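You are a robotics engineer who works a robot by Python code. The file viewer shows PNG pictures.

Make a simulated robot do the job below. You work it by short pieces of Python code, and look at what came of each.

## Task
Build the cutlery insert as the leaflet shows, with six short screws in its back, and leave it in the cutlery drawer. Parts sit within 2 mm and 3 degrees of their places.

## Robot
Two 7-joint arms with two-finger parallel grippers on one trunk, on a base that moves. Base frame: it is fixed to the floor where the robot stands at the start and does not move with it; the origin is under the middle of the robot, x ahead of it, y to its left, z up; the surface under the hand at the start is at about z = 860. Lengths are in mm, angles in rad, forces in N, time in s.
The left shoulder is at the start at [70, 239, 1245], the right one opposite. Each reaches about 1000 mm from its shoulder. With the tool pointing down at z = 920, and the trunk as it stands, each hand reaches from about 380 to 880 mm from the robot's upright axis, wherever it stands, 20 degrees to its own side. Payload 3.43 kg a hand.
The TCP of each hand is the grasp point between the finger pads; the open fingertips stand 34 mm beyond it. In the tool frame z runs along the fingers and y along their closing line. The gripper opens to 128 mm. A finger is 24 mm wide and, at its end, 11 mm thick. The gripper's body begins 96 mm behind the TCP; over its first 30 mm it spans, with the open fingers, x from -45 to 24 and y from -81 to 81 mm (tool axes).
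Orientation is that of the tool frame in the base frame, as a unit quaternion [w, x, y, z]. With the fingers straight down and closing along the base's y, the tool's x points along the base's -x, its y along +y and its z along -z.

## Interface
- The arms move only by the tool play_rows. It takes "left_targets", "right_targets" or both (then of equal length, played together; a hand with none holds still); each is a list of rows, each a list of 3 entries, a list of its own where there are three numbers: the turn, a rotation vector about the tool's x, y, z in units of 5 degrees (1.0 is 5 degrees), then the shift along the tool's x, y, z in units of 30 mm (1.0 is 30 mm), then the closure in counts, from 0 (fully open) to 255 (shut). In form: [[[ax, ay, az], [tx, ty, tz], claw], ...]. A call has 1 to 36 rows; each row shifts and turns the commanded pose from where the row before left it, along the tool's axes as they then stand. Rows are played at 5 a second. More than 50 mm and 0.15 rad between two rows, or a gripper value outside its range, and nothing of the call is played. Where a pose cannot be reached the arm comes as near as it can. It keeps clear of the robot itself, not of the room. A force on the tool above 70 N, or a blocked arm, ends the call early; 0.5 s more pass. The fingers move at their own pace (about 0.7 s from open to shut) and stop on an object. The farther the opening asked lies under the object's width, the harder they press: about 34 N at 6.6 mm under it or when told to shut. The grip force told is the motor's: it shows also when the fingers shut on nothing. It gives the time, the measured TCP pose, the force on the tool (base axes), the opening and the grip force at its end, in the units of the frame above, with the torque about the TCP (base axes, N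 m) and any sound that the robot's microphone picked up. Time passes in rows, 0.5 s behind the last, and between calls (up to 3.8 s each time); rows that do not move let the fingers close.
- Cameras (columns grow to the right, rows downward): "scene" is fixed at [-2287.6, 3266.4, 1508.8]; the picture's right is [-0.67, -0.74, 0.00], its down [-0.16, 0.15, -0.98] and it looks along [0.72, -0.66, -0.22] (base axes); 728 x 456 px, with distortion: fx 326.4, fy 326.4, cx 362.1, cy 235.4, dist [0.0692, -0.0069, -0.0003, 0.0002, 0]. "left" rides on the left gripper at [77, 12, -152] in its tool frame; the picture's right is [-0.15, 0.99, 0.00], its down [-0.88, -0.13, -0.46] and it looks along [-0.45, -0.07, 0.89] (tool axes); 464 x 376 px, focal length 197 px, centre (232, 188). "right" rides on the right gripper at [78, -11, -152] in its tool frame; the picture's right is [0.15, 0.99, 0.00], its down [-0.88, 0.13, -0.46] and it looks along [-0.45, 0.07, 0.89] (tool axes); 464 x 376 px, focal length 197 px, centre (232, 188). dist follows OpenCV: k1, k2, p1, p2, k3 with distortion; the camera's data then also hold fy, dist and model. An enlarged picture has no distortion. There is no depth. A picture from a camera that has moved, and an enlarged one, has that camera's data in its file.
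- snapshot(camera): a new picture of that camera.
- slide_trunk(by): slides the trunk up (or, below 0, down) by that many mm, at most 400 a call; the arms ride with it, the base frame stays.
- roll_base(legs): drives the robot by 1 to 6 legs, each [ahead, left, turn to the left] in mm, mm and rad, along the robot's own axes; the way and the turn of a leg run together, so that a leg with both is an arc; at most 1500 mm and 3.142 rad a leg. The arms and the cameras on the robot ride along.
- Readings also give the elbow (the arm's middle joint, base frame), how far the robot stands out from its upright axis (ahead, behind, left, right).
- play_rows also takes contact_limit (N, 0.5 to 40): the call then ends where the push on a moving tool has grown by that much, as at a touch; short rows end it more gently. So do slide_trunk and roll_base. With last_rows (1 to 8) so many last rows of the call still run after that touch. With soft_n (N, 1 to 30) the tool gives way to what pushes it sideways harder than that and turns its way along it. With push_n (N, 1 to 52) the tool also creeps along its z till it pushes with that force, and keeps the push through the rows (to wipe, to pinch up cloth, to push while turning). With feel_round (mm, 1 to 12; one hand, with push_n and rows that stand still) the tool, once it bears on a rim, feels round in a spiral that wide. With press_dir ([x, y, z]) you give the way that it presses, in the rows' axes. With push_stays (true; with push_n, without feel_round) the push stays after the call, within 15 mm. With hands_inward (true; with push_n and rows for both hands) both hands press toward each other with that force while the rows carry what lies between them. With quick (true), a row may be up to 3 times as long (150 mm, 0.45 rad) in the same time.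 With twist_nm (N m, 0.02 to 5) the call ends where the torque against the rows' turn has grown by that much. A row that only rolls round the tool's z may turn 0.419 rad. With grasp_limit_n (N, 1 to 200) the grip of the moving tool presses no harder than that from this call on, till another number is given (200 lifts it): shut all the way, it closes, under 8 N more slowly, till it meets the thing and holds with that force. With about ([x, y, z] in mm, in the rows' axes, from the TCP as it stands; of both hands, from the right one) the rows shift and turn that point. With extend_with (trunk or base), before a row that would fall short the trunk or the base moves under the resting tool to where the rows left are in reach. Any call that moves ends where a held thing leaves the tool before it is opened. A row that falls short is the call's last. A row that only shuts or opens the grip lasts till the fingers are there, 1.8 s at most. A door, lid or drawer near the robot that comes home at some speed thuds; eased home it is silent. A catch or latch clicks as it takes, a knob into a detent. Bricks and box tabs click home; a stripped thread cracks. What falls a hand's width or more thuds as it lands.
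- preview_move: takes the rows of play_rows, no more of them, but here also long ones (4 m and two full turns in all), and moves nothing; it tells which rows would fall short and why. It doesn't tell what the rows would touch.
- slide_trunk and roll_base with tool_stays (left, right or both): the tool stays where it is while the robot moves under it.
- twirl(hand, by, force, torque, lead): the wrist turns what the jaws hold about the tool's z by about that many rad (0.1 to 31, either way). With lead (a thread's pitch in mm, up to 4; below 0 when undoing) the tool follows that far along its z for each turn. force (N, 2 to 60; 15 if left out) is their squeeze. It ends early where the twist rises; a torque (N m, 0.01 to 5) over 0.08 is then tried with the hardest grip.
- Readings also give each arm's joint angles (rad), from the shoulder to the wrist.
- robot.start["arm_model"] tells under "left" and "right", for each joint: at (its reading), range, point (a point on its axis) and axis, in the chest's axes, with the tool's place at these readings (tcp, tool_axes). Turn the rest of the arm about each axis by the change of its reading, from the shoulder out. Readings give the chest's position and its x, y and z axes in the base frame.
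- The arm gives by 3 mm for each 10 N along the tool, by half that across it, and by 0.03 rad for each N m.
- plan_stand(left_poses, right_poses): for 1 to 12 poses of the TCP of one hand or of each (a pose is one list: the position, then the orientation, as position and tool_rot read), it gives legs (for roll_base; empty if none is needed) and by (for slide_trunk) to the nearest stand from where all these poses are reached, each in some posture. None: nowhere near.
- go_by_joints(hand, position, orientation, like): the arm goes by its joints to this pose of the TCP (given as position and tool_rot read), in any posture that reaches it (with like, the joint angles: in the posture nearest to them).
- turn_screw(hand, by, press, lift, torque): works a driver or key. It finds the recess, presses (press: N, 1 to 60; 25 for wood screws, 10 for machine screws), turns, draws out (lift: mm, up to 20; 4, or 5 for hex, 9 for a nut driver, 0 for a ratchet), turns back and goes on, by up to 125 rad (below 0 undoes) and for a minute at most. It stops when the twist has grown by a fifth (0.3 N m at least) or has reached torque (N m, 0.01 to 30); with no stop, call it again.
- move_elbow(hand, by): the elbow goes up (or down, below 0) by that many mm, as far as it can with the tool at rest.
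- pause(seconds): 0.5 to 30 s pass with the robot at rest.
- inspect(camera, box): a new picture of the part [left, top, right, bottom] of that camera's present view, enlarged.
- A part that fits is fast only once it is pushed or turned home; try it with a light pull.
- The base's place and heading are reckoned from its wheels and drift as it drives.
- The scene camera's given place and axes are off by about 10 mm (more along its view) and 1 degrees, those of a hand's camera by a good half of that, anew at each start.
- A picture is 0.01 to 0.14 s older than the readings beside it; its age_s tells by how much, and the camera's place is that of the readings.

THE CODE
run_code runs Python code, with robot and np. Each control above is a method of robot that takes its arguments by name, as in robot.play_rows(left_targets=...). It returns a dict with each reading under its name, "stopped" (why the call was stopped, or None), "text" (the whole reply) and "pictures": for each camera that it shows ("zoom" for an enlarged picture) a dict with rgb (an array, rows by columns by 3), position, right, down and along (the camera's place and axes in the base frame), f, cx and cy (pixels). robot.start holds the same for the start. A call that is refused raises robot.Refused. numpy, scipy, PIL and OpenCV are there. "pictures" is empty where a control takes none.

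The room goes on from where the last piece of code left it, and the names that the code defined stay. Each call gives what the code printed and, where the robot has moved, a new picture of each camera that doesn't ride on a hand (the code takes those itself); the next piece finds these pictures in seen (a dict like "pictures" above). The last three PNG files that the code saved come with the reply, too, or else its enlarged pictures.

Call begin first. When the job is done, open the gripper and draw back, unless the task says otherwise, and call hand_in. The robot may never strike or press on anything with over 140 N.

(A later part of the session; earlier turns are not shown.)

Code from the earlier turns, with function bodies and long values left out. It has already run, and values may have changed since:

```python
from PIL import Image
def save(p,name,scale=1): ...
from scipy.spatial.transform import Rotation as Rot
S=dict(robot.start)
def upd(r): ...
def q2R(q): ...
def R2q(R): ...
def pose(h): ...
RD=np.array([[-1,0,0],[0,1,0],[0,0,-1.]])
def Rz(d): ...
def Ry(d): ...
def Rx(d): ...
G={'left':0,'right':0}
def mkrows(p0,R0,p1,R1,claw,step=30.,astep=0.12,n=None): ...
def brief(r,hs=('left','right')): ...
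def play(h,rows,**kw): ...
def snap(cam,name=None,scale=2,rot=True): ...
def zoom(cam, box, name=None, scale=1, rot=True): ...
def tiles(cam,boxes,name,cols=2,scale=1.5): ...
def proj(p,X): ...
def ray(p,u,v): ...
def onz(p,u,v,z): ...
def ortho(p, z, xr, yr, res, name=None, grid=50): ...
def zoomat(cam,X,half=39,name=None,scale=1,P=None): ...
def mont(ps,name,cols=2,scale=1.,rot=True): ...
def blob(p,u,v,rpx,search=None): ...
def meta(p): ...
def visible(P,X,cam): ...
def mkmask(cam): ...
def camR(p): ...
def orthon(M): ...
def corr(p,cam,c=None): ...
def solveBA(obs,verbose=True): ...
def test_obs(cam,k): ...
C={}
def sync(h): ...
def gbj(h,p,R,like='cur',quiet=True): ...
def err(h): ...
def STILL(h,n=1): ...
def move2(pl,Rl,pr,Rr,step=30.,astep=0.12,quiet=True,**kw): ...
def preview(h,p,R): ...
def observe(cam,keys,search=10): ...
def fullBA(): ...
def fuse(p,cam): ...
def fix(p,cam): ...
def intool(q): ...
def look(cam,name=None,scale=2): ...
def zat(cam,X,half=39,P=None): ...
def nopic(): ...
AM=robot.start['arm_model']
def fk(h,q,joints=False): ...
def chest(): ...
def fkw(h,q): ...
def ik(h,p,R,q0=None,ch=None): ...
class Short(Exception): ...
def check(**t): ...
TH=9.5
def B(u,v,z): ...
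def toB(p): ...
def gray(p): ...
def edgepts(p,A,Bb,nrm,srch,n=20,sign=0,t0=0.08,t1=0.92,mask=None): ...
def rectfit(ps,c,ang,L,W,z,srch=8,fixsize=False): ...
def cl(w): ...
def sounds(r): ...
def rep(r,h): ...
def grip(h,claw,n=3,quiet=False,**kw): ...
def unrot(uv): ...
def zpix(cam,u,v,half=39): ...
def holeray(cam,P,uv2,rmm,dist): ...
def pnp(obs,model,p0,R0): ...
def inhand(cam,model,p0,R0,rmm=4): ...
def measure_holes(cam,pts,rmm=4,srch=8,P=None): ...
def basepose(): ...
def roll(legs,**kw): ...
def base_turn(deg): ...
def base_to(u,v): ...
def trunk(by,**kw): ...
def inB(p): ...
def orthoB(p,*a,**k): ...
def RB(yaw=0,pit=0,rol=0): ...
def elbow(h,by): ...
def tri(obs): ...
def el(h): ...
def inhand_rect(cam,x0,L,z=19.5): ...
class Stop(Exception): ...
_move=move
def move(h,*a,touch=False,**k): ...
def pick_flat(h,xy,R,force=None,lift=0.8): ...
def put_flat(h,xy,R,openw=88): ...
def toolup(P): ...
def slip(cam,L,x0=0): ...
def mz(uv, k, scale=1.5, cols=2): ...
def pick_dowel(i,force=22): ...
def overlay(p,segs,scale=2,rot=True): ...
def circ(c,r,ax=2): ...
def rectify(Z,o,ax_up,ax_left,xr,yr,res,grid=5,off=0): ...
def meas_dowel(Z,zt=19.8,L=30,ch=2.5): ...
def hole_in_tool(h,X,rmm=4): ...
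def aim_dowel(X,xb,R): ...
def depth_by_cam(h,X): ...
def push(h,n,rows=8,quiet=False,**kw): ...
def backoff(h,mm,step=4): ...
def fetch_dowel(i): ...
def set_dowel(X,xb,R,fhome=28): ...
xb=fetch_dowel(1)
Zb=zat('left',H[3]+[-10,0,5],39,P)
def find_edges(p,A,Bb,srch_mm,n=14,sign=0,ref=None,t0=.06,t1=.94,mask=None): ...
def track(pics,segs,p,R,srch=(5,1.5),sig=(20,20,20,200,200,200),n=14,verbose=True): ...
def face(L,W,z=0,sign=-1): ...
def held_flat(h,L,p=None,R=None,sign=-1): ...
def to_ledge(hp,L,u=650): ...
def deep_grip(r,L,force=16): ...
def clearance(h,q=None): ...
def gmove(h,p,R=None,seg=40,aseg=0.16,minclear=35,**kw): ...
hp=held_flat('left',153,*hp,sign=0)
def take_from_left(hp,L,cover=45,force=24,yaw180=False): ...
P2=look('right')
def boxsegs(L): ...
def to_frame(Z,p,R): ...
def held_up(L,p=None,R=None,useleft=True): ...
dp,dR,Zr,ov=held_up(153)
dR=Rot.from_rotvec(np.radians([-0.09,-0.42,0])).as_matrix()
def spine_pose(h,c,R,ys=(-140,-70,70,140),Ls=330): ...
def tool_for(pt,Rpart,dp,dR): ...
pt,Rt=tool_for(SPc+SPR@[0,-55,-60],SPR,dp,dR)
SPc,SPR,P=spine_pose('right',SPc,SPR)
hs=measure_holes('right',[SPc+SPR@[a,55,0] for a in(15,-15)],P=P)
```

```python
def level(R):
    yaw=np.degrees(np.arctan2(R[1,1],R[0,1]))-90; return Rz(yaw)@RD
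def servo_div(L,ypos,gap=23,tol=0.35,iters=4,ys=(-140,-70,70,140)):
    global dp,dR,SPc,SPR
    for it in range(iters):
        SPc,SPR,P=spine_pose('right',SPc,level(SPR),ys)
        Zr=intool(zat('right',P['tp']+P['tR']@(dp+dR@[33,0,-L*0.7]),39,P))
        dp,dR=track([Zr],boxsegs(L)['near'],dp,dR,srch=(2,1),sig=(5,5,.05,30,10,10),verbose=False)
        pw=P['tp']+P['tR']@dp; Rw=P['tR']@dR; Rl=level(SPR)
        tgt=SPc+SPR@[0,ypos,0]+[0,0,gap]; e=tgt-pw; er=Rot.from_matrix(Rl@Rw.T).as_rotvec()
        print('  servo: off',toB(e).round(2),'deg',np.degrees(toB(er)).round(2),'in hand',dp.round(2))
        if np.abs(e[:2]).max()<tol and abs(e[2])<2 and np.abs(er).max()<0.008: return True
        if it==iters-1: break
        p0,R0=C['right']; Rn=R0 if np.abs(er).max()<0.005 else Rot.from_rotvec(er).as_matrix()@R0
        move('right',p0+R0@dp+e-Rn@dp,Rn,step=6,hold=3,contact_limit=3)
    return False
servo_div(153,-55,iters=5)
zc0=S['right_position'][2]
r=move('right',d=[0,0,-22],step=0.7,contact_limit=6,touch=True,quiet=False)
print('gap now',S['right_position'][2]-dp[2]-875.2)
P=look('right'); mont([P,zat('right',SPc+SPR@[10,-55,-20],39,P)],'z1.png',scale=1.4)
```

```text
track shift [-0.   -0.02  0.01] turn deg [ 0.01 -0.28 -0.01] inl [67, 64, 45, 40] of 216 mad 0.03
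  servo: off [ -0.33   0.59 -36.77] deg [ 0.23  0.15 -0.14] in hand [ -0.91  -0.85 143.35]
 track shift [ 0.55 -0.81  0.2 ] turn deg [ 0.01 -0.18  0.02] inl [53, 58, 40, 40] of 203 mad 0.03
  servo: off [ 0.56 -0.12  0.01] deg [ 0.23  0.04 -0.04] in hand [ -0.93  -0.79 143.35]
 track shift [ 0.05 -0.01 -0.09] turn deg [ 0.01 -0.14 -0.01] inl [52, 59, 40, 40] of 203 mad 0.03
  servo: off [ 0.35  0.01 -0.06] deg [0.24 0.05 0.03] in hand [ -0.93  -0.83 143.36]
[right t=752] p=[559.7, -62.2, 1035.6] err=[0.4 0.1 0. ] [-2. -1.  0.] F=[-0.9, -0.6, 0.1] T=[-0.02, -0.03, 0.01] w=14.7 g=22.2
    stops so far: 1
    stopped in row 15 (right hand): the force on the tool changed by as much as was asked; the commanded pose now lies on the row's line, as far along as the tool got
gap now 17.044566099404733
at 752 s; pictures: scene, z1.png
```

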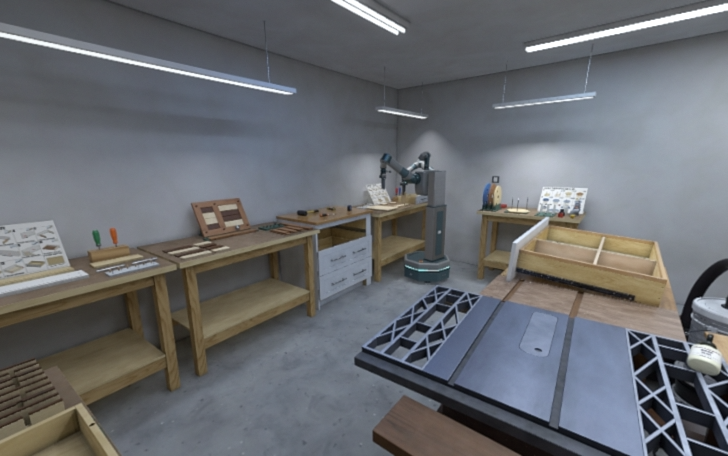

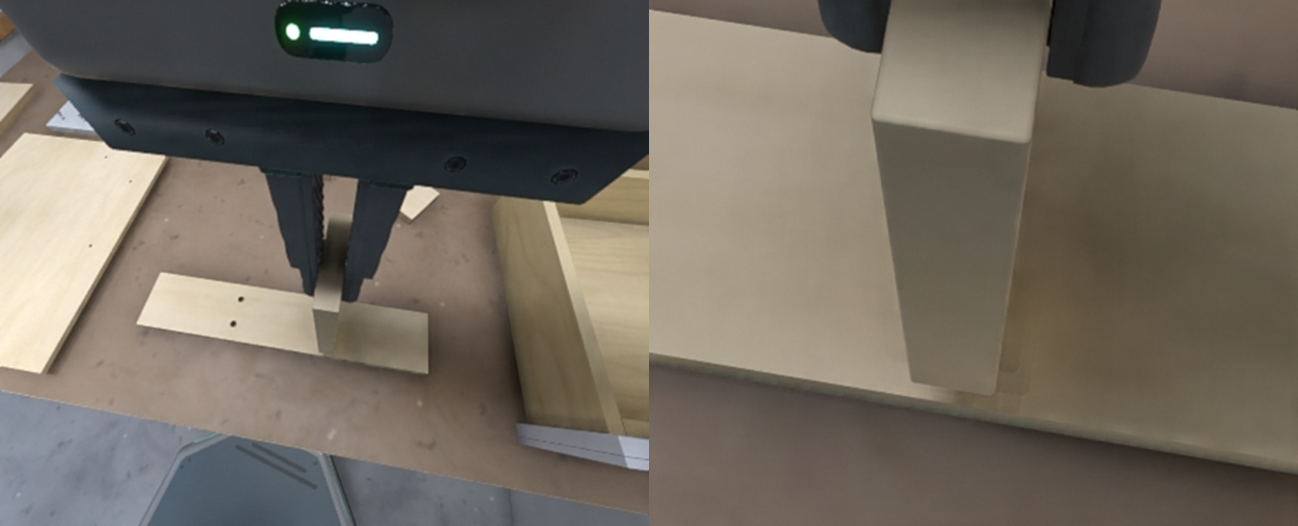

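```python
def div_state(L):
    P=look('right'); Zr=intool(zat('right',P['tp']+P['tR']@(dp+dR@[33,0,-L*0.7]),39,P))
    p,R=track([Zr],boxsegs(L)['near'],dp,dR,srch=(3,1),sig=(1,2,10,10,10,10),verbose=False)
    print('   in hand',p.round(2),np.degrees(Rot.from_matrix(R).as_rotvec()).round(2),'gap %.1f'%((P['tp']+P['tR']@p)[2]-SPc[2])); return Zr
zs=[]
for f in(12,20):
    push('right',f,rows=10); zs.append(div_state(153))
mont(zs,'z1.png',scale=1.2)
```

```text
[right t=754] p=[559.0, -63.2, 1033.8] err=[-0.3 -0.9  0. ] [-2. -3.  2.] F=[-0.97, -1.27, 10.62] T=[-0.01, 0.14, 0.0] w=14.7 g=22.3
    stops so far: 1
   in hand [ -1.31  -0.77 146.52] [ 0.02 -0.32  0.11] gap 12.2
[right t=756] p=[560.3, -62.6, 1032.5] err=[ 1.  -0.3 -0. ] [-1. -5.  0.] F=[-1.14, -1.66, 17.66] T=[-0.11, -0.02, 0.0] w=14.8 g=22.5
    stops so far: 1
   in hand [ -0.53  -0.78 146.48] [0.03 0.05 0.13] gap 10.2
at 756 s; pictures: scene, z1.png
```

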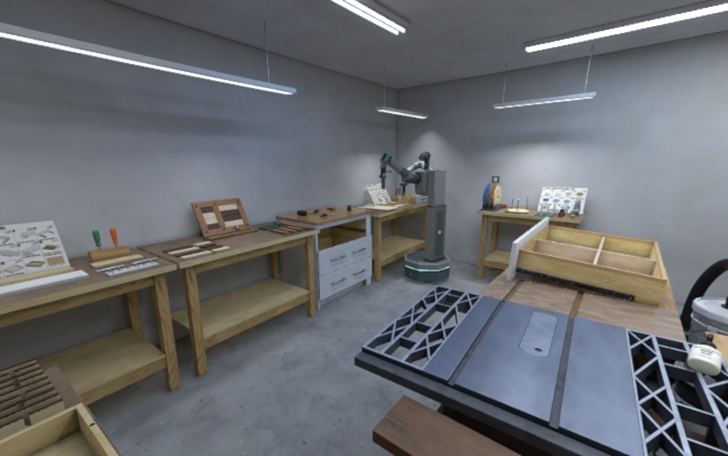

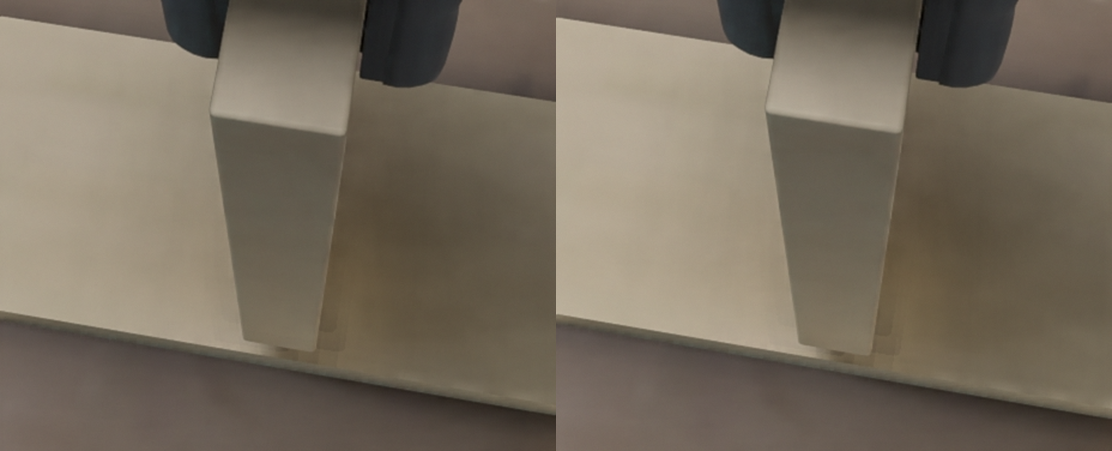

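```python
zs=[]
for f in(30,40):
    push('right',f,rows=10,grasp_limit_n=200); zs.append(div_state(153))
mont(zs,'z1.png',scale=1.2)
```

```text
[right t=758] p=[558.7, -61.0, 1025.4] err=[-0.6  1.3  0. ] [ 1. -7.  0.] F=[-0.25, -2.69, 25.17] T=[-0.16, -0.06, -0.04] w=14.8 g=33.8
    stops so far: 1
   in hand [-1.4000e-01 -9.5000e-01  1.4126e+02] [0.09 0.09 0.11] gap 9.3
[right t=761] p=[560.1, -61.9, 1004.7] err=[ 1.   0.4 -0. ] [-2. -3.  0.] F=[-0.07, -2.96, 28.26] T=[0.04, 0.06, -0.04] w=14.7 g=29.5
    stops so far: 1
   in hand [ -0.52  -0.55 136.14] [-0.07 -0.27  0.03] gap -6.4
at 761 s; pictures: scene, z1.png
```

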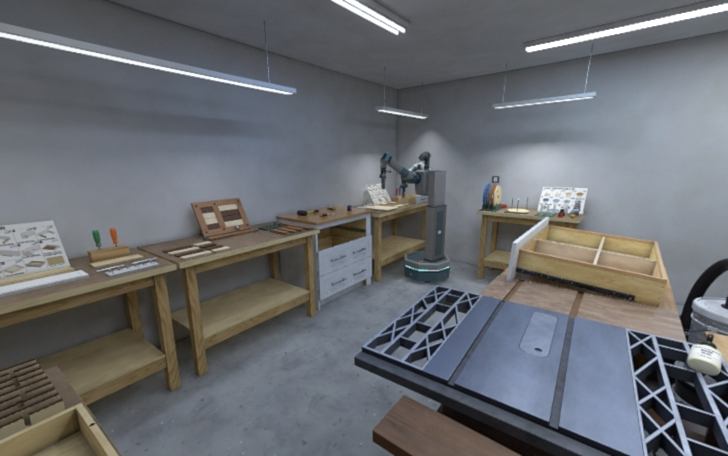

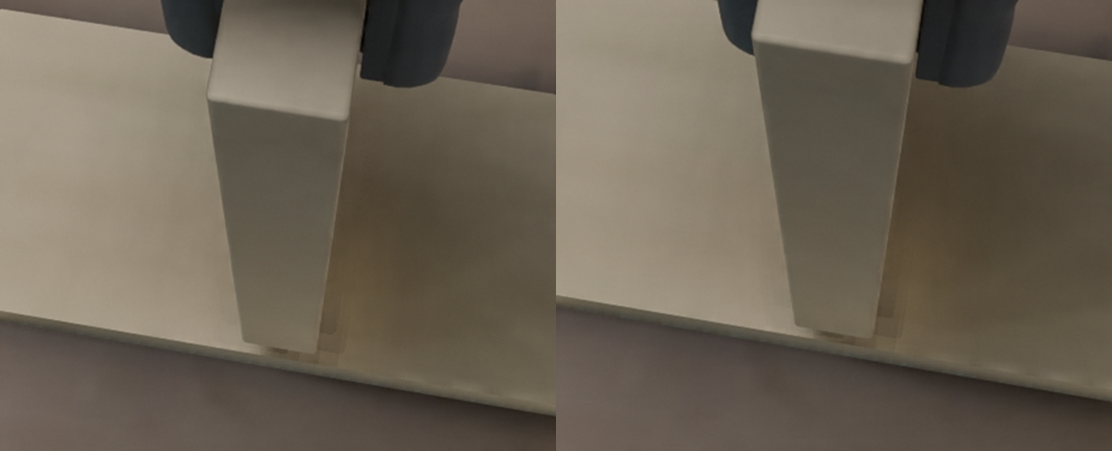

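```python
def press_top(h,xy,ztop_home,R,forces=(35,52),above=22):
    grip(h,255,n=4,quiet=True,grasp_limit_n=25)
    move(h,[xy[0],xy[1],ztop_home+34+above],R,step=6,contact_limit=3)
    move(h,[xy[0],xy[1],ztop_home+34-4],R,step=0.8,contact_limit=2.5,touch=True)
    print('gap at touch %.1f'%(S[h+'_position'][2]-34-ztop_home))
    for f in forces:
        push(h,f,rows=14); print('gap %.1f'%(S[h+'_position'][2]-34-ztop_home))
grip('right',cl(40),n=3)
backoff('right',100,step=10)
c=SPc+SPR@[0,-55,0]
press_top('right',c,875.2+153,level(SPR),forces=(35,50))
P=look('right'); mont([P,zat('right',SPc+SPR@[33,-55,-10],39,P)],'z1.png',scale=1.4)
```

```text
[right t=763] p=[560.5, -61.5, 1005.2] err=[ 1.5  0.9 14.4] [ 0. -3.  0.] F=[-0.1, -0.27, -0.1] T=[-0.02, -0.01, 0.0] w=40.7 g=0.0
    stops so far: 1
[right t=774] p=[559.0, -64.3, 1071.9] err=[ 1.1 -0.3  0. ] [-2.  2. -1.] F=[0.8, 0.0, -0.3] T=[0.03, -0.03, 0.0] w=0.0 g=0.0
    stops so far: 1
    stopped in row 18 (right hand): the force on the tool changed by as much as was asked; the commanded pose now lies on the row's line, as far along as the tool got
gap at touch 9.7
[right t=777] p=[559.6, -64.5, 1071.0] err=[ 1.7 -0.5  0. ] [-4. -4.  1.] F=[-0.58, -2.7, 30.68] T=[-0.13, 0.25, -0.01] w=0.0 g=0.1
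    stops so far: 1
gap 8.8
[right t=780] p=[558.7, -64.2, 1068.3] err=[ 0.8 -0.2  0. ] [-4. -2.  1.] F=[-1.77, -4.55, 47.82] T=[-0.12, 0.22, 0.01] w=0.0 g=0.1
    stops so far: 1
gap 6.1
at 780 s; pictures: scene, z1.png
```

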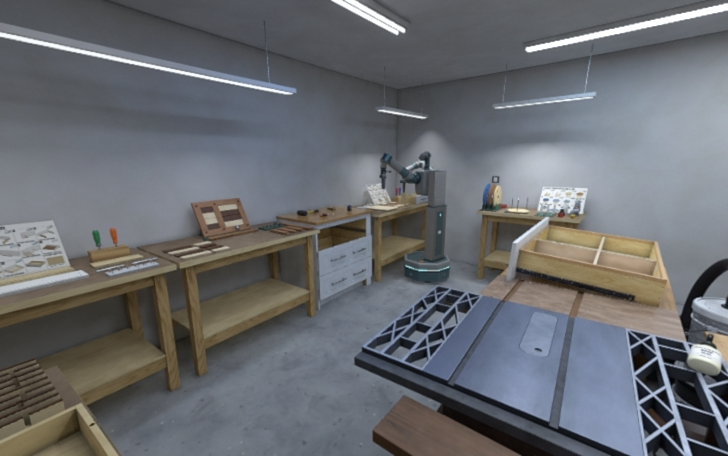

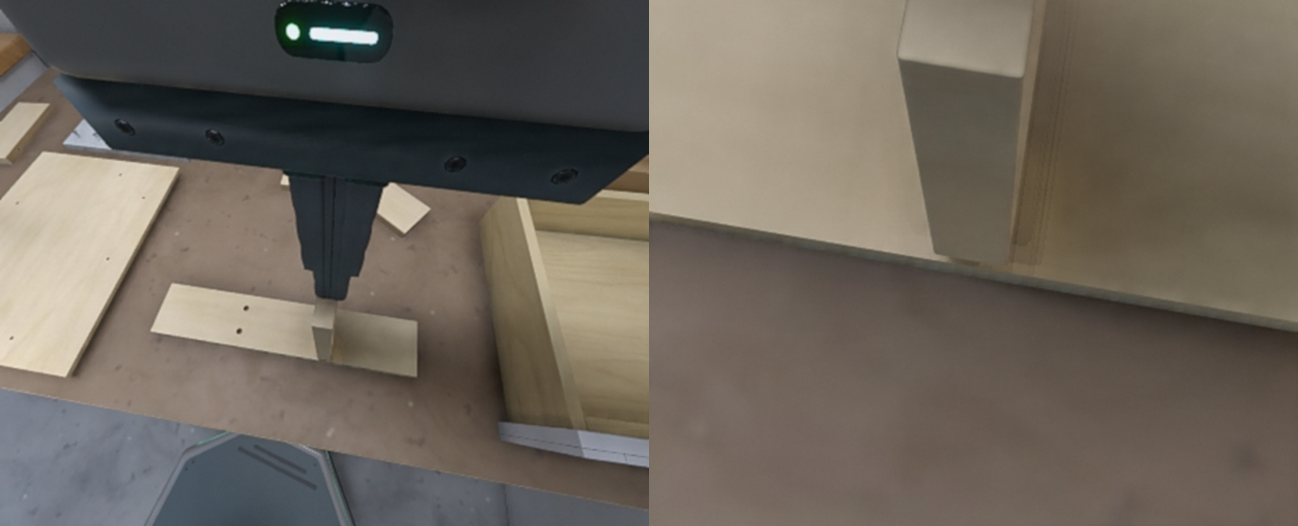

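```python
zt=875.2+153
push('right',52,rows=30); print('gap %.1f'%(S['right_position'][2]-34-zt))
def lean(h,zt,fmax=64,maxn=14,stepmm=1.5):
    for i in range(maxn):
        r=play(h,[[[0,0,0],[0,0,stepmm/30],G[h]]]+STILL(h,2)); C[h]=(C[h][0]+C[h][1][:,2]*stepmm,C[h][1])
        F=r.get(h+'_mean force',r[h+'_force']); print('  F',F,'gap %.1f'%(S[h+'_position'][2]-34-zt),r['stopped'] or ''); sounds(r)
        if r['stopped']: sync(h); break
        if np.linalg.norm(F)>fmax: break
lean('right',zt)
nopic()
```

```text
[right t=787] p=[558.6, -64.1, 1067.8] err=[ 0.7 -0.1  0. ] [-4. -4.  1.] F=[-1.91, -5.31, 51.79] T=[-0.23, 0.24, -0.02] w=0.0 g=0.2
    stops so far: 1
gap 5.6
  F [-2.85, -4.6, 53.96] gap 6.2 
  F [-2.33, -5.49, 56.0] gap 5.8 
  F [-1.3, -4.99, 58.17] gap 4.9 
  F [0.05, -4.85, 61.0] gap 4.4 
  F [-0.61, -4.48, 63.14] gap 3.4 
  F [-1.21, -4.91, 65.2] gap 3.0
at 791 s; pictures: scene, n.png
```

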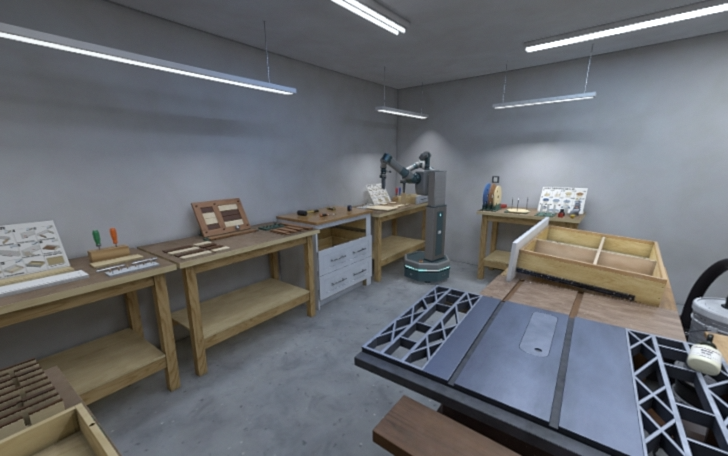

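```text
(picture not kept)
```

```python
backoff('right',12)
Rl=level(SPR)
for du in(20,-20):
    c=SPc+SPR@[du,-55,0]
    move('right',[c[0],c[1],zt+34+12],Rl,step=6)
    move('right',[c[0],c[1],zt+34-4],Rl,step=0.8,contact_limit=2.5,touch=True)
    push('right',52,rows=16); print('gap %.1f'%(S['right_position'][2]-34-zt))
    lean('right',zt,fmax=62,stepmm=2)
    backoff('right',12)
move('right',B(520,-380,1200),RB(0))
move('left',B(620,120,1020),RB(0))
gmove('left',B(620,30,960),RB(-50,-35))
P=look('left'); mont([P,zat('left',SPc+SPR@[0,-47,-5],39,P)],'z1.png',scale=1.5)
```

```text
[right t=799] p=[539.3, -68.1, 1065.9] err=[ 1.1 -0.8  0. ] [-0.  4.  1.] F=[-1.8, 0.3, 0.8] T=[0.01, 0.0, -0.01] w=0.0 g=0.1
    stops so far: 1
    stopped in row 13 (right hand): the force on the tool changed by as much as was asked; the commanded pose now lies on the row's line, as far along as the tool got
[right t=802] p=[537.7, -66.7, 1065.2] err=[-0.5  0.6  0. ] [ 0. -2.  1.] F=[-3.9, -4.44, 44.95] T=[-0.15, 0.17, 0.02] w=0.0 g=0.1
    stops so far: 1
gap 3.0
  F [-4.15, -6.16, 56.35] gap 3.0 
  F [-4.3, -6.12, 60.61] gap 2.9 
  F [-4.5, -6.78, 65.56] gap 2.9 
[right t=813] p=[577.2, -61.2, 1066.4] err=[-0.5 -0.4  0. ] [-0.  2.  3.] F=[0.1, -0.2, 0.2] T=[-0.01, -0.02, -0.02] w=0.0 g=0.1
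    stops so far: 1
    stopped in row 12 (right hand): the force on the tool changed by as much as was asked; the commanded pose now lies on the row's line, as far along as the tool got
[right t=816] p=[576.5, -60.3, 1065.4] err=[-1.2  0.5  0. ] [-2. -2.  1.] F=[0.0, -3.97, 44.37] T=[-0.21, 0.18, 0.01] w=0.0 g=0.5
    stops so far: 1
gap 3.2
  F [-0.51, -5.16, 57.49] gap 3.2 
  F [-0.68, -5.55, 61.05] gap 3.2 
  F [-0.69, -6.73, 63.88] gap 3.2 
left clear (250, 'bench') elbow [ 595.  399. 1358.]
at 834 s; pictures: scene, z1.png
```

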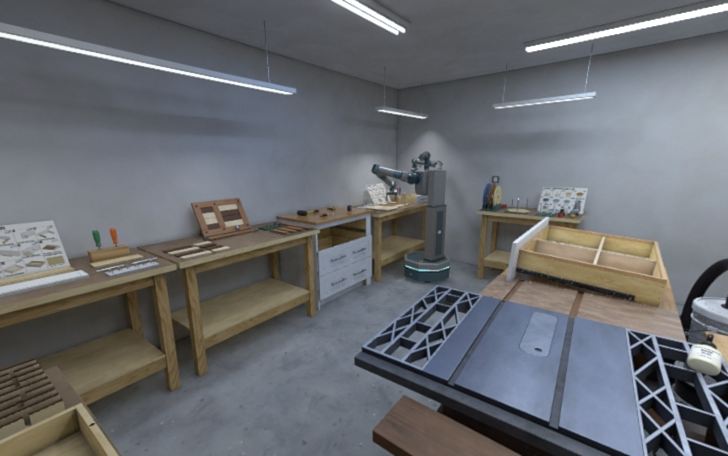

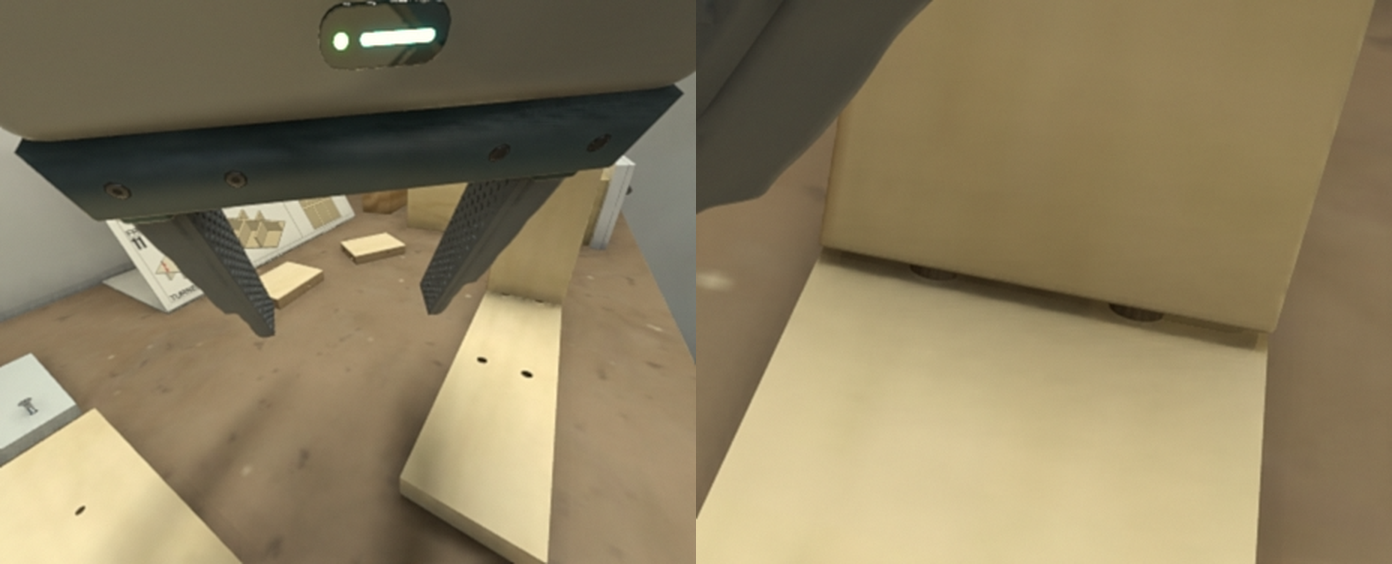

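```python
def two_poses(c,ztop,yaw,th=15,back=0,off=32.5):
    Rl=Rz(yaw)@Ry(-th)@RD; Rr=Rz(yaw-180)@Ry(-th)@RD; e=Rz(yaw)@np.array([1.,0,0])
    cl_=np.array([c[0],c[1],ztop])-e*off; cr=np.array([c[0],c[1],ztop])+e*off
    return cl_-Rl[:,2]*(34+back),Rl,cr-Rr[:,2]*(34+back),Rr
yawS=np.degrees(np.arctan2(SPR[1,1],SPR[0,1]))-90
c=SPc+SPR@[0,-55,0]
pl,Rl,pr,Rr=two_poses(c,zt+3.5,yawS,back=30)
print(toB(pl),toB(pr),ik('left',pl,Rl)[1:],ik('right',pr,Rr,[2,0.4,-1.9,2,-1.2,1.2,1.3])[1:])
gmove('left',B(600,100,1060),RB(0))
move('left',B(520,100,1150),RB(0),claw=255,grasp_limit_n=25)
move('right',B(600,-300,1200),RB(-90)); move('right',B(620,-250,1180),RB(-175)); el('right')
gmove('right',pr+[0,0,30],Rr); move('right',pr,Rr,step=8,hold=2); el('right')
preview('left',pl+[0,0,30],Rl)
```

```text
[ 490.66892126 -155.08964375 1093.51925288] [ 588.7974217  -155.34694555 1093.51925288] (np.float64(97.71390907328569), np.float64(0.47027414453280036)) (np.float64(0.002026926538177449), np.float64(1.8627635195845707e-05))
left clear (341, 'leaflet') elbow [ 546.  397. 1463.]
right elbow [ 386. -492. 1488.] [2.26, 0.466, -2.07, 1.826, -1.002, 1.306, 0.815]
right clear (327, 'leaflet') elbow [ 455. -411. 1462.]
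right elbow [ 467. -414. 1446.] [2.098, 0.237, -2.084, 1.758, -0.859, 1.286, 0.974]
left hand would fall short: row 3, 4, 5, 6 (row 3: joint 1, 2 at its end (1 is at the shoulder); short by 41.0 mm and 0.035 rad; another posture of the arm reaches the last pose; with extend_with the robot looks for a place from which the rows are in reach)
at 854 s; pictures: scene
```

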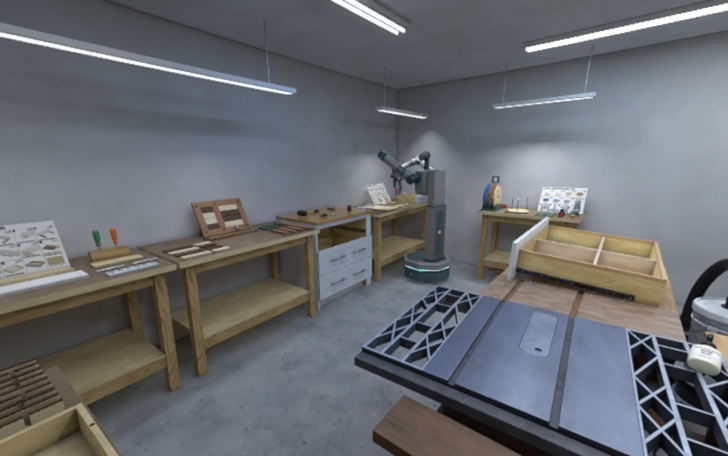

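```python
def postures(h,p,R,n=24,ch=None,show=6):
    rg=np.array(AM[h]['range']);out=[];rs=np.random.RandomState(0)
    for i in range(n):
        q0=np.array([rs.uniform(0.6,2.2),rs.uniform(0,1.2),rs.uniform(-2,-0.8),rs.uniform(1,2.3),rs.uniform(-2,0),rs.uniform(0.6,1.7),rs.uniform(-2.8,2.8)])
        q,e1,e2=ik(h,p,R,q0,ch)
        if e1<1 and e2<0.01:
            m=np.minimum(q-rg[:,0],rg[:,1]-q).min(); out.append((m,q))
    out.sort(key=lambda x:-x[0])
    for m,q in out[:show]: print(round(m,2),q.round(2),toB(fkw(h,q)[2][3]).round(0),clearance(h,q))
    return [q for m,q in out]
el('left')
qs=postures('left',pl,Rl)
```

```text
left elbow [ 489.  418. 1514.] [-0.616, 2.424, 0.908, 2.426, -1.051, 1.134, -1.559]
0.35 [ 1.81  0.08 -1.56  2.16 -1.55  1.64 -0.84] [ 631.  115. 1349.] (314, 'leaflet')
0.35 [ 1.86  0.08 -1.6   2.16 -1.53  1.58 -0.84] [ 625.  117. 1371.] (331, 'leaflet')
0.35 [ 2.15  0.03 -1.86  2.16 -1.41  1.22 -0.88] [ 574.  109. 1476.] (350, 'drawer')
0.35 [ 1.97  0.07 -1.7   2.16 -1.49  1.44 -0.85] [ 610.  116. 1413.] (350, 'drawer')
0.35 [ 2.21  0.01 -1.91  2.16 -1.39  1.15 -0.89] [ 561.  105. 1494.] (350, 'drawer')
0.35 [ 1.8   0.08 -1.55  2.16 -1.55  1.65 -0.84] [ 631.  115. 1348.] (312, 'leaflet')
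at 854 s; pictures: none, as the robot has not moved
```

```python
move('left',B(620,300,1200),RB(0)); el('left')
QL=[1.8,0.9,-1.5,2.0,-1.3,1.7,-1.8]
gbj('left',B(640,280,1200),RB(0),like=QL); el('left')
gmove('left',B(560,50,1150),RB(0))
gmove('left',pl+[0,60,30],Rl); el('left')
move('left',pl,Rl,step=8,hold=2,contact_limit=5); el('left')
print(err('left'),err('right'))
P=look('left');P2=look('right'); mont([P,P2],'z1.png',scale=1.4)
```

```text
left elbow [ 409.  562. 1406.] [-0.447, 1.962, 0.764, 2.093, -1.124, 1.632, -2.149]
left elbow [ 459.  553. 1348.] [2.21, 1.21, -1.789, 2.053, -1.194, 1.801, -2.051]
left clear (389, 'bench') elbow [ 575.  386. 1418.]
left clear (407, 'bench') elbow [ 587.  182. 1474.]
left elbow [ 587.  182. 1474.] [2.145, 0.202, -1.765, 2.295, -1.388, 1.323, -0.89]
left elbow [ 590.  115. 1452.] [2.089, 0.051, -1.796, 2.182, -1.44, 1.3, -0.845]
(array([ 0.9,  2.2, -0.8]), array([-2.,  4.,  4.])) (array([-0.1, -0.5,  0.3]), array([ 0., -0.,  6.]))
at 879 s; pictures: scene, z1.png
```

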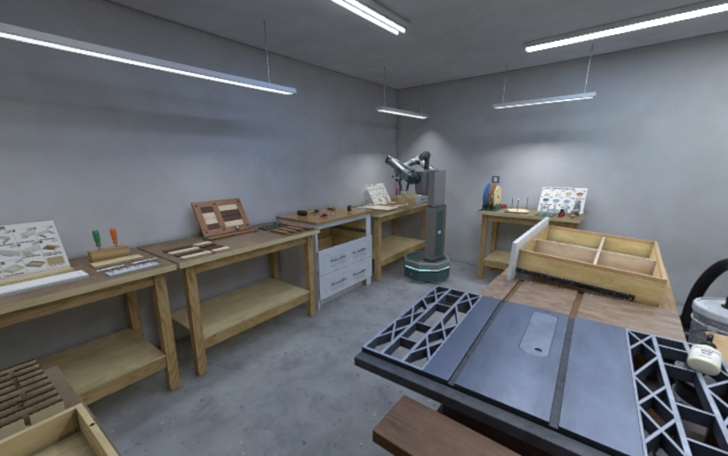

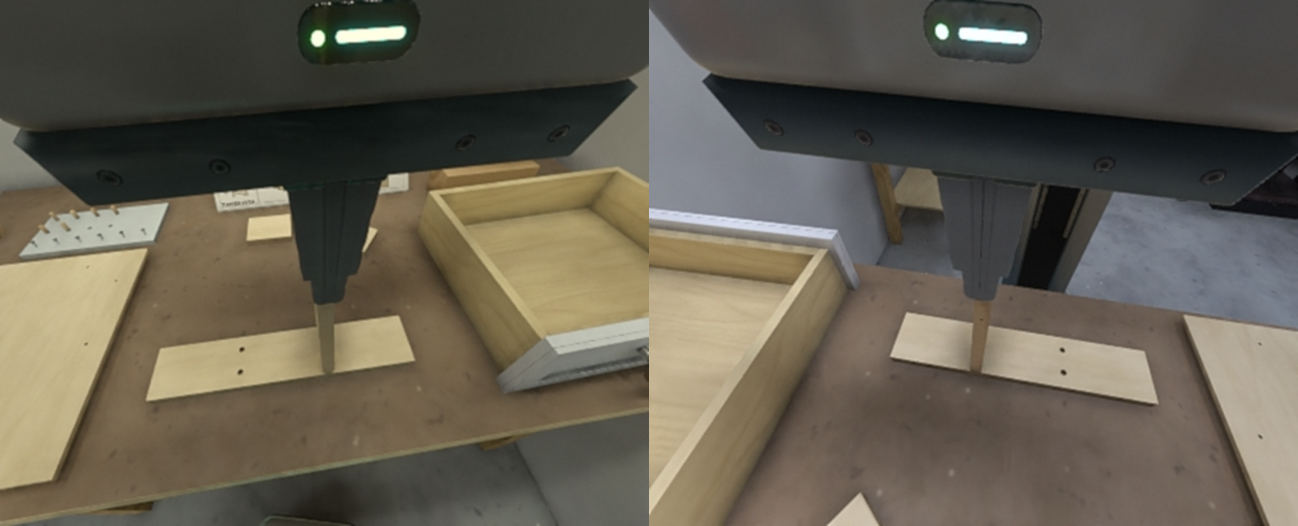

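```python
def tipz(h):
    p,R=pose(h); return (p+R[:,2]*34)[2]
def press2(zt,fmax=50,maxn=20):
    for h in('left','right'):
        move(h,d=C[h][1][:,2]*22,step=5,contact_limit=3)
        r=_move(h,d=C[h][1][:,2]*16,step=0.8,contact_limit=2.5)
        assert r['stopped'] and 'as much as' in r['stopped']
    start={h:C[h][0].copy() for h in C}
    F={'left':0,'right':0}
    for i in range(maxn):
        tgt=min(fmax+2,min(F.values())+9)
        st={h:float(np.clip((tgt-F[h])/2.4,0,4)) for h in F}
        r=upd(robot.play_rows(**{h+'_targets':[[[0,0,0],[0,0,st[h]/60],G[h]]]*2+STILL(h,2) for h in F})); sounds(r)
        for h in F:
            C[h]=(C[h][0]+C[h][1][:,2]*st[h],C[h][1]); F[h]=-np.array(r.get(h+'_mean force',r[h+'_force']))@C[h][1][:,2]
        fl,fr=[toB(r.get(h+'_mean force',r[h+'_force'])) for h in('left','right')]
        print('  L',fl.round(0),'R',fr.round(0),'sum %.0f'%(fl[2]+fr[2]),'gap %.1f %.1f'%(tipz('left')-zt,tipz('right')-zt),r['stopped'] or '')
        if r['stopped']: sync('left');sync('right'); raise Stop(r['stopped'])
        if min(F.values())>=fmax-1 or max(F.values())>60: break
    return start
def release2(start,mm=25):
    p={h:start[h]-C[h][1][:,2]*2 for h in C}
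    move2(p['left'],C['left'][1],p['right'],C['right'][1],step=3)
    p={h:start[h]-C[h][1][:,2]*mm for h in C}
    move2(p['left'],C['left'][1],p['right'],C['right'][1],step=8)
st=press2(zt,fmax=50)
P=look('left');P2=look('right')
mont([zat('left',SPc+SPR@[33,-55,-5],25,P),zat('right',SPc+SPR@[-33,-55,-5],25,P2)],'z1.png',scale=1.4)
release2(st)
```

```text
[left t=884] p=[518.0, -71.0, 1064.7] err=[ 0.8 -0.3  0.2] [-2.  6.  4.] F=[-0.6, 0.2, 0.6] T=[-0.01, 0.04, 0.01] w=0.2 g=24.9
    stops so far: 1
    stopped in row 13 (left hand): the force on the tool changed by as much as was asked; the commanded pose now lies on the row's line, as far along as the tool got
[right t=889] p=[599.8, -56.8, 1065.5] err=[ 0.8  0.4 -0.2] [-0.  2.  6.] F=[0.3, 0.3, 0.0] T=[0.02, 0.0, -0.02] w=0.0 g=0.0
    stops so far: 1
    stopped in row 12 (right hand): the force on the tool changed by as much as was asked; the commanded pose now lies on the row's line, as far along as the tool got
  L [-1.  1. 10.] R [ 2. -1.  6.] sum 16 gap 3.5 2.9 
  L [-2. -0. 14.] R [ 5. -2. 16.] sum 31 gap 3.5 3.0 
  L [-5.  3. 26.] R [ 6. -5. 20.] sum 46 gap 3.4 4.4 
  L [-6.  3. 30.] R [ 9. -6. 27.] sum 57 gap 3.3 4.3 
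  L [-7.  3. 34.] R [ 9. -5. 35.] sum 69 gap 2.0 4.0 
  L [-8.  4. 38.] R [11. -6. 40.] sum 78 gap -0.6 1.5 
  L [-11.   4.  42.] R [13. -6. 41.] sum 83 gap -1.2 1.4 
  L [-13.   5.  51.] R [15. -7. 49.] sum 100 gap -1.7 -0.7
at 900 s; pictures: scene, z1.png
```

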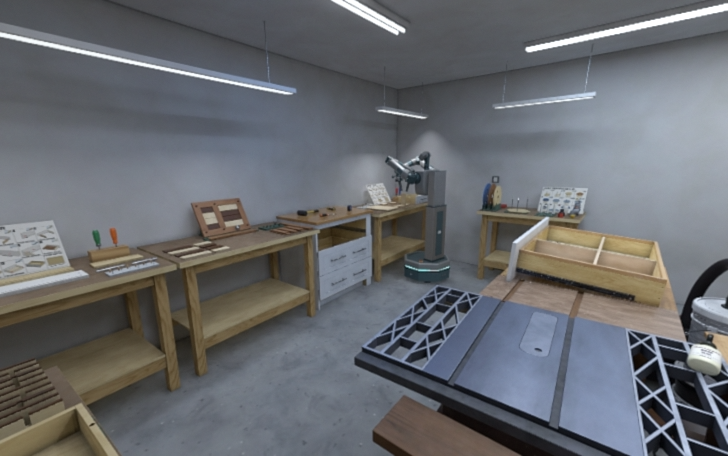

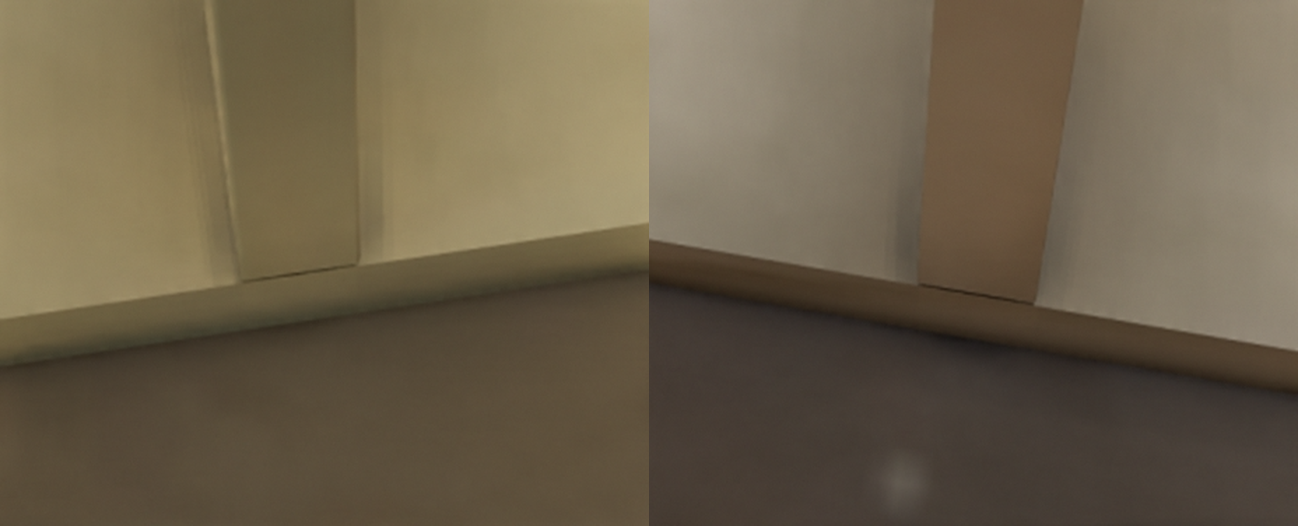

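```python
move('right',d=[0,0,50]); move('left',d=[0,0,50])
gmove('left',B(560,60,1150),RB(0))
move('right',B(620,-300,1200),RB(-150)); move('right',B(560,-400,1200),RB(-60)); el('right')
move('left',B(560,0,1030),RB(0),hold=2); el('left')
H=[SPc+SPR@[a,55,0] for a in(15,-15)]
H=measure_holes('left',[[h[0],h[1],875.2] for h in H]); print([toB(h).round(1) for h in H])
for i,X in((2,H[1]),(3,H[0])):
    move('left',B(640,100,1020),RB(0))
    xb=fetch_dowel(i)
    move('left',B(640,60,1020),RB(0))
    set_dowel(X,xb,RB(0),fhome=32)
    el('left')
grip('left',cl(40),quiet=True)
P=look('left'); Zb=zat('left',H[0]+[10,0,5],39,P)
mont([P,Zb],'z1.png',scale=1.2)
```

```text
left clear (388, 'bench') elbow [ 575.  396. 1415.]
right elbow [ 301. -618. 1398.] [2.128, 0.874, -1.798, 1.922, -1.169, 1.644, -1.299]
left elbow [ 625.  317. 1356.] [1.88, 0.553, -1.874, 2.269, -1.454, 1.3, -1.255]
[array([526.6, -43.6, 875.2]), array([556.7, -43.7, 875.2])]
[left t=931] p=[801.1, 460.2, 910.4] err=[-0.6 -0.   0.9] [4. 0. 0.] F=[0.3, 2.11, 0.61] T=[0.13, -0.04, 0.02] w=6.2 g=31.7
    stops so far: 1
[left t=934] p=[800.3, 461.5, 970.7] err=[-1.4  1.3 -2.8] [2. 0. 0.] F=[-0.3, -0.2, 0.1] T=[0.0, 0.04, 0.0] w=6.2 g=32.1
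    stops so far: 1
dowel x bottom -1.25 top -0.80
hole in tool [-0.38 -1.5  89.06] offset [-0.87 -1.3   0.  ] world [556.78 -42.94 875.2 ]
[left t=946] p=[554.1, 47.7, 924.8] err=[-0.3  0.5  0. ] [2. 2. 0.] F=[-0.5, 0.8, -0.5] T=[-0.03, 0.0, -0.02] w=6.2 g=32.2
    stops so far: 1
    stopped in row 12 (left hand): the force on the tool changed by as much as was asked; the commanded pose now lies on the row's line, as far along as the tool got
depth at touch 0.2
Traceback (most recent call last):
  File "code75", line 12, in <module>
    set_dowel(X,xb,RB(0),fhome=32)
    ~~~~~~~~~^^^^^^^^^^^^^^^^^^^^^
  File "code52", line 30, in set_dowel
    if dep<3: raise Stop('dowel not in')
              ^^^^^^^^^^^^^^^^^^^^^^^^^^
Stop: dowel not in
at 946 s; pictures: scene, 1301_zoom.png, 1319_zoom.png, 1327_zoom.png
```

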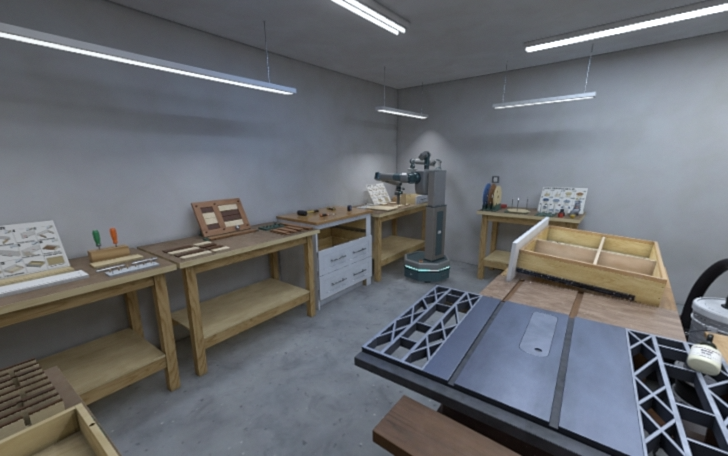

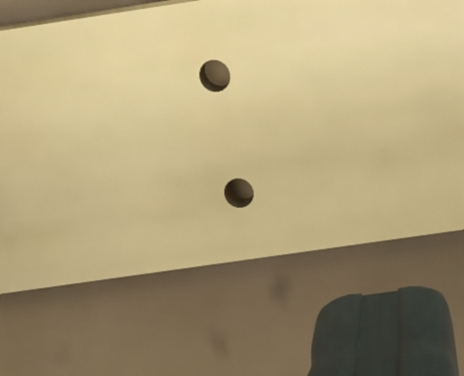

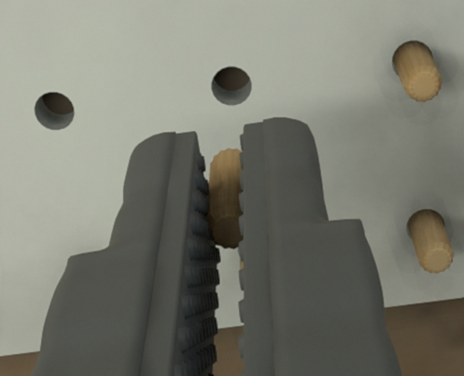

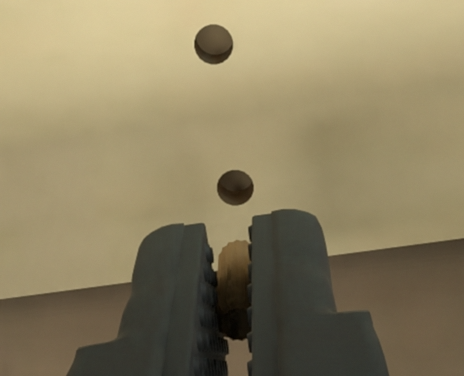

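```python
t,W,Z=hole_in_tool('left',H[0]); print('other hole in tool',t.round(2),'wanted',xb+30,-0.4)
r=upd(robot.play_rows(left_targets=STILL('left',4),push_n=11,feel_round=3)); rep(r,'left')
print('depth',875.2+49.8-S['left_position'][2])
t,W,Z=hole_in_tool('left',H[0]); print('other hole in tool',t.round(2),toB(W))
nopic()
```

```text
other hole in tool [28.49  1.69 49.45] wanted 28.750000000000394 -0.4
[left t=952] p=[554.6, 51.3, 918.0] err=[ 0.2  4.1 -6.8] [ 4. -2. -2.] F=[0.07, 0.85, 7.32] T=[-0.02, -0.06, -0.05] w=6.2 g=31.8
    the left tool went since the first touch: [-0.2, 4.4, -6.5]
    stops so far: 1
    stopped in row 4 (left hand): it sank and bears again, or is held from two sides; the commanded pose is now the measured one
depth 7.0
other hole in tool [28.95 -0.39 43.12] [527.08135544 -40.95766489 875.2       ]
at 952 s; pictures: scene, n.png
```

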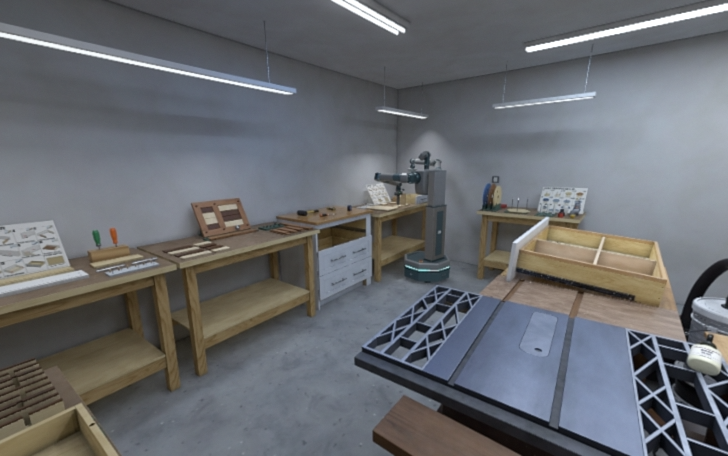

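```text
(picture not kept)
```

```python
def finish_dowel(z0,xb,R,fhome=32):
    grip('left',cl(24),n=3,quiet=True)
    backoff('left',32,step=8)
    g=C['left'][0]+R@[xb,0,0]
    move('left',[g[0],g[1],z0+72],R)
    grip('left',255,n=4,quiet=True)
    move('left',[g[0],g[1],z0+64],step=3,contact_limit=3)
    _move('left',[g[0],g[1],z0+48],step=0.7,contact_limit=2.5)
    push('left',fhome,rows=16); top=S['left_position'][2]-34-z0
    backoff('left',45,step=5)
    print('dowel stands %.1f proud'%top); return top
def set_dowel(X,xb,R,ref=None,fhome=32,finish=True):
    z0=X[2]
    tgt,W=aim_dowel(X,xb,R)
    w=W-R@[xb,-0.4,0]; tgt=(tgt-R@[0,-0.4,0]+2*w)/3
    move('left',[tgt[0],tgt[1],z0+55],step=6,contact_limit=4,hold=2)
    if ref is not None:
        for it in range(2):
            t,W2,Z=hole_in_tool('left',ref); off=W2+(X-ref)-(Z['tp']+Z['tR']@[xb,-0.4,49.8]); off[2]=0
            print('  low hover off',toB(off).round(2))
            if np.linalg.norm(off)<0.5: break
            move('left',d=off*0.8,hold=2)
    r=_move('left',d=[0,0,-15],step=0.7,contact_limit=7)
    dep=z0+49.8-S['left_position'][2]; print('depth at touch %.1f'%dep)
    if dep<3.5:
        r=upd(robot.play_rows(left_targets=STILL('left',4),push_n=11,feel_round=3)); rep(r,'left'); C['left']=(pose('left')[0],R)
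        dep=z0+49.8-S['left_position'][2]; print('depth after search %.1f'%dep)
        if dep<3.5: raise Stop('dowel not in')
    else:
        _move('left',d=[0,0,-4],step=1)
    if finish: return finish_dowel(z0,xb,R,fhome)
C['left']=(pose('left')[0],RB(0))
H[0]=W
finish_dowel(875.2,xb,RB(0))
H[0]=measure_holes('left',[H[0]])[0]; print(toB(H[0]))
move('left',B(640,100,1020),RB(0))
xb=fetch_dowel(3)
move('left',B(640,60,1020),RB(0))
set_dowel(H[0],xb,RB(0))
grip('left',cl(40),quiet=True)
P=look('left'); Zb=zat('left',H[0]+[10,0,5],39,P)
mont([P,Zb],'z1.png',scale=1.2)
```

```text
[left t=961] p=[556.5, 52.3, 932.0] err=[0.7 0.8 0. ] [ 2. -4. -2.] F=[-0.3, -1.1, 0.7] T=[-0.02, -0.02, 0.0] w=0.1 g=26.0
    stops so far: 1
    stopped in row 14 (left hand): the force on the tool changed by as much as was asked; the commanded pose now lies on the row's line, as far along as the tool got
[left t=965] p=[557.1, 50.4, 928.6] err=[ 1.3 -1.1  0. ] [ 0. -4.  0.] F=[-2.14, 3.66, 27.77] T=[0.16, 0.16, -0.02] w=0.1 g=26.1
    stops so far: 1
dowel stands 19.4 proud
[525.91274028 -41.03610322 875.2       ]
[left t=982] p=[794.8, 498.5, 910.0] err=[-0.1 -1.   0.5] [-4.  6. -2.] F=[0.01, 0.27, 0.19] T=[0.01, -0.01, 0.0] w=6.4 g=26.2
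    stops so far: 1
[left t=985] p=[795.0, 499.0, 972.5] err=[ 0.1 -0.5 -1. ] [-4.  4. -2.] F=[0.2, -0.6, 0.5] T=[-0.01, 0.03, 0.01] w=6.4 g=26.8
    stops so far: 1
dowel x bottom -0.70 top -0.10
hole in tool [3.700e-01 7.000e-02 8.746e+01] offset [-1.35  0.06  0.  ] world [525.9  -41.54 875.2 ]
[left t=998] p=[525.8, 46.0, 920.0] err=[ 1.5 -0.2  0. ] [-0.  2.  0.] F=[1.0, 0.0, -1.3] T=[-0.04, -0.01, -0.01] w=6.4 g=26.5
    stops so far: 1
    stopped in row 20 (left hand): the force on the tool changed by as much as was asked; the commanded pose now lies on the row's line, as far along as the tool got
depth at touch 5.0
[left t=1009] p=[525.8, 44.1, 934.0] err=[ 0.8 -2.2  0. ] [-2.  4.  0.] F=[-0.8, 0.4, 0.2] T=[0.02, 0.05, 0.0] w=0.0 g=20.5
    stops so far: 1
    stopped in row 10 (left hand): the force on the tool changed by as much as was asked; the commanded pose now lies on the row's line, as far along as the tool got
[left t=1012] p=[526.4, 46.4, 929.6] err=[1.4 0.1 0. ] [-4. -4.  0.] F=[-0.14, 2.03, 27.01] T=[0.13, -0.03, 0.03] w=0.0 g=20.9
    stops so far: 1
dowel stands 20.4 proud
at 1017 s; pictures: scene, z1.png
```

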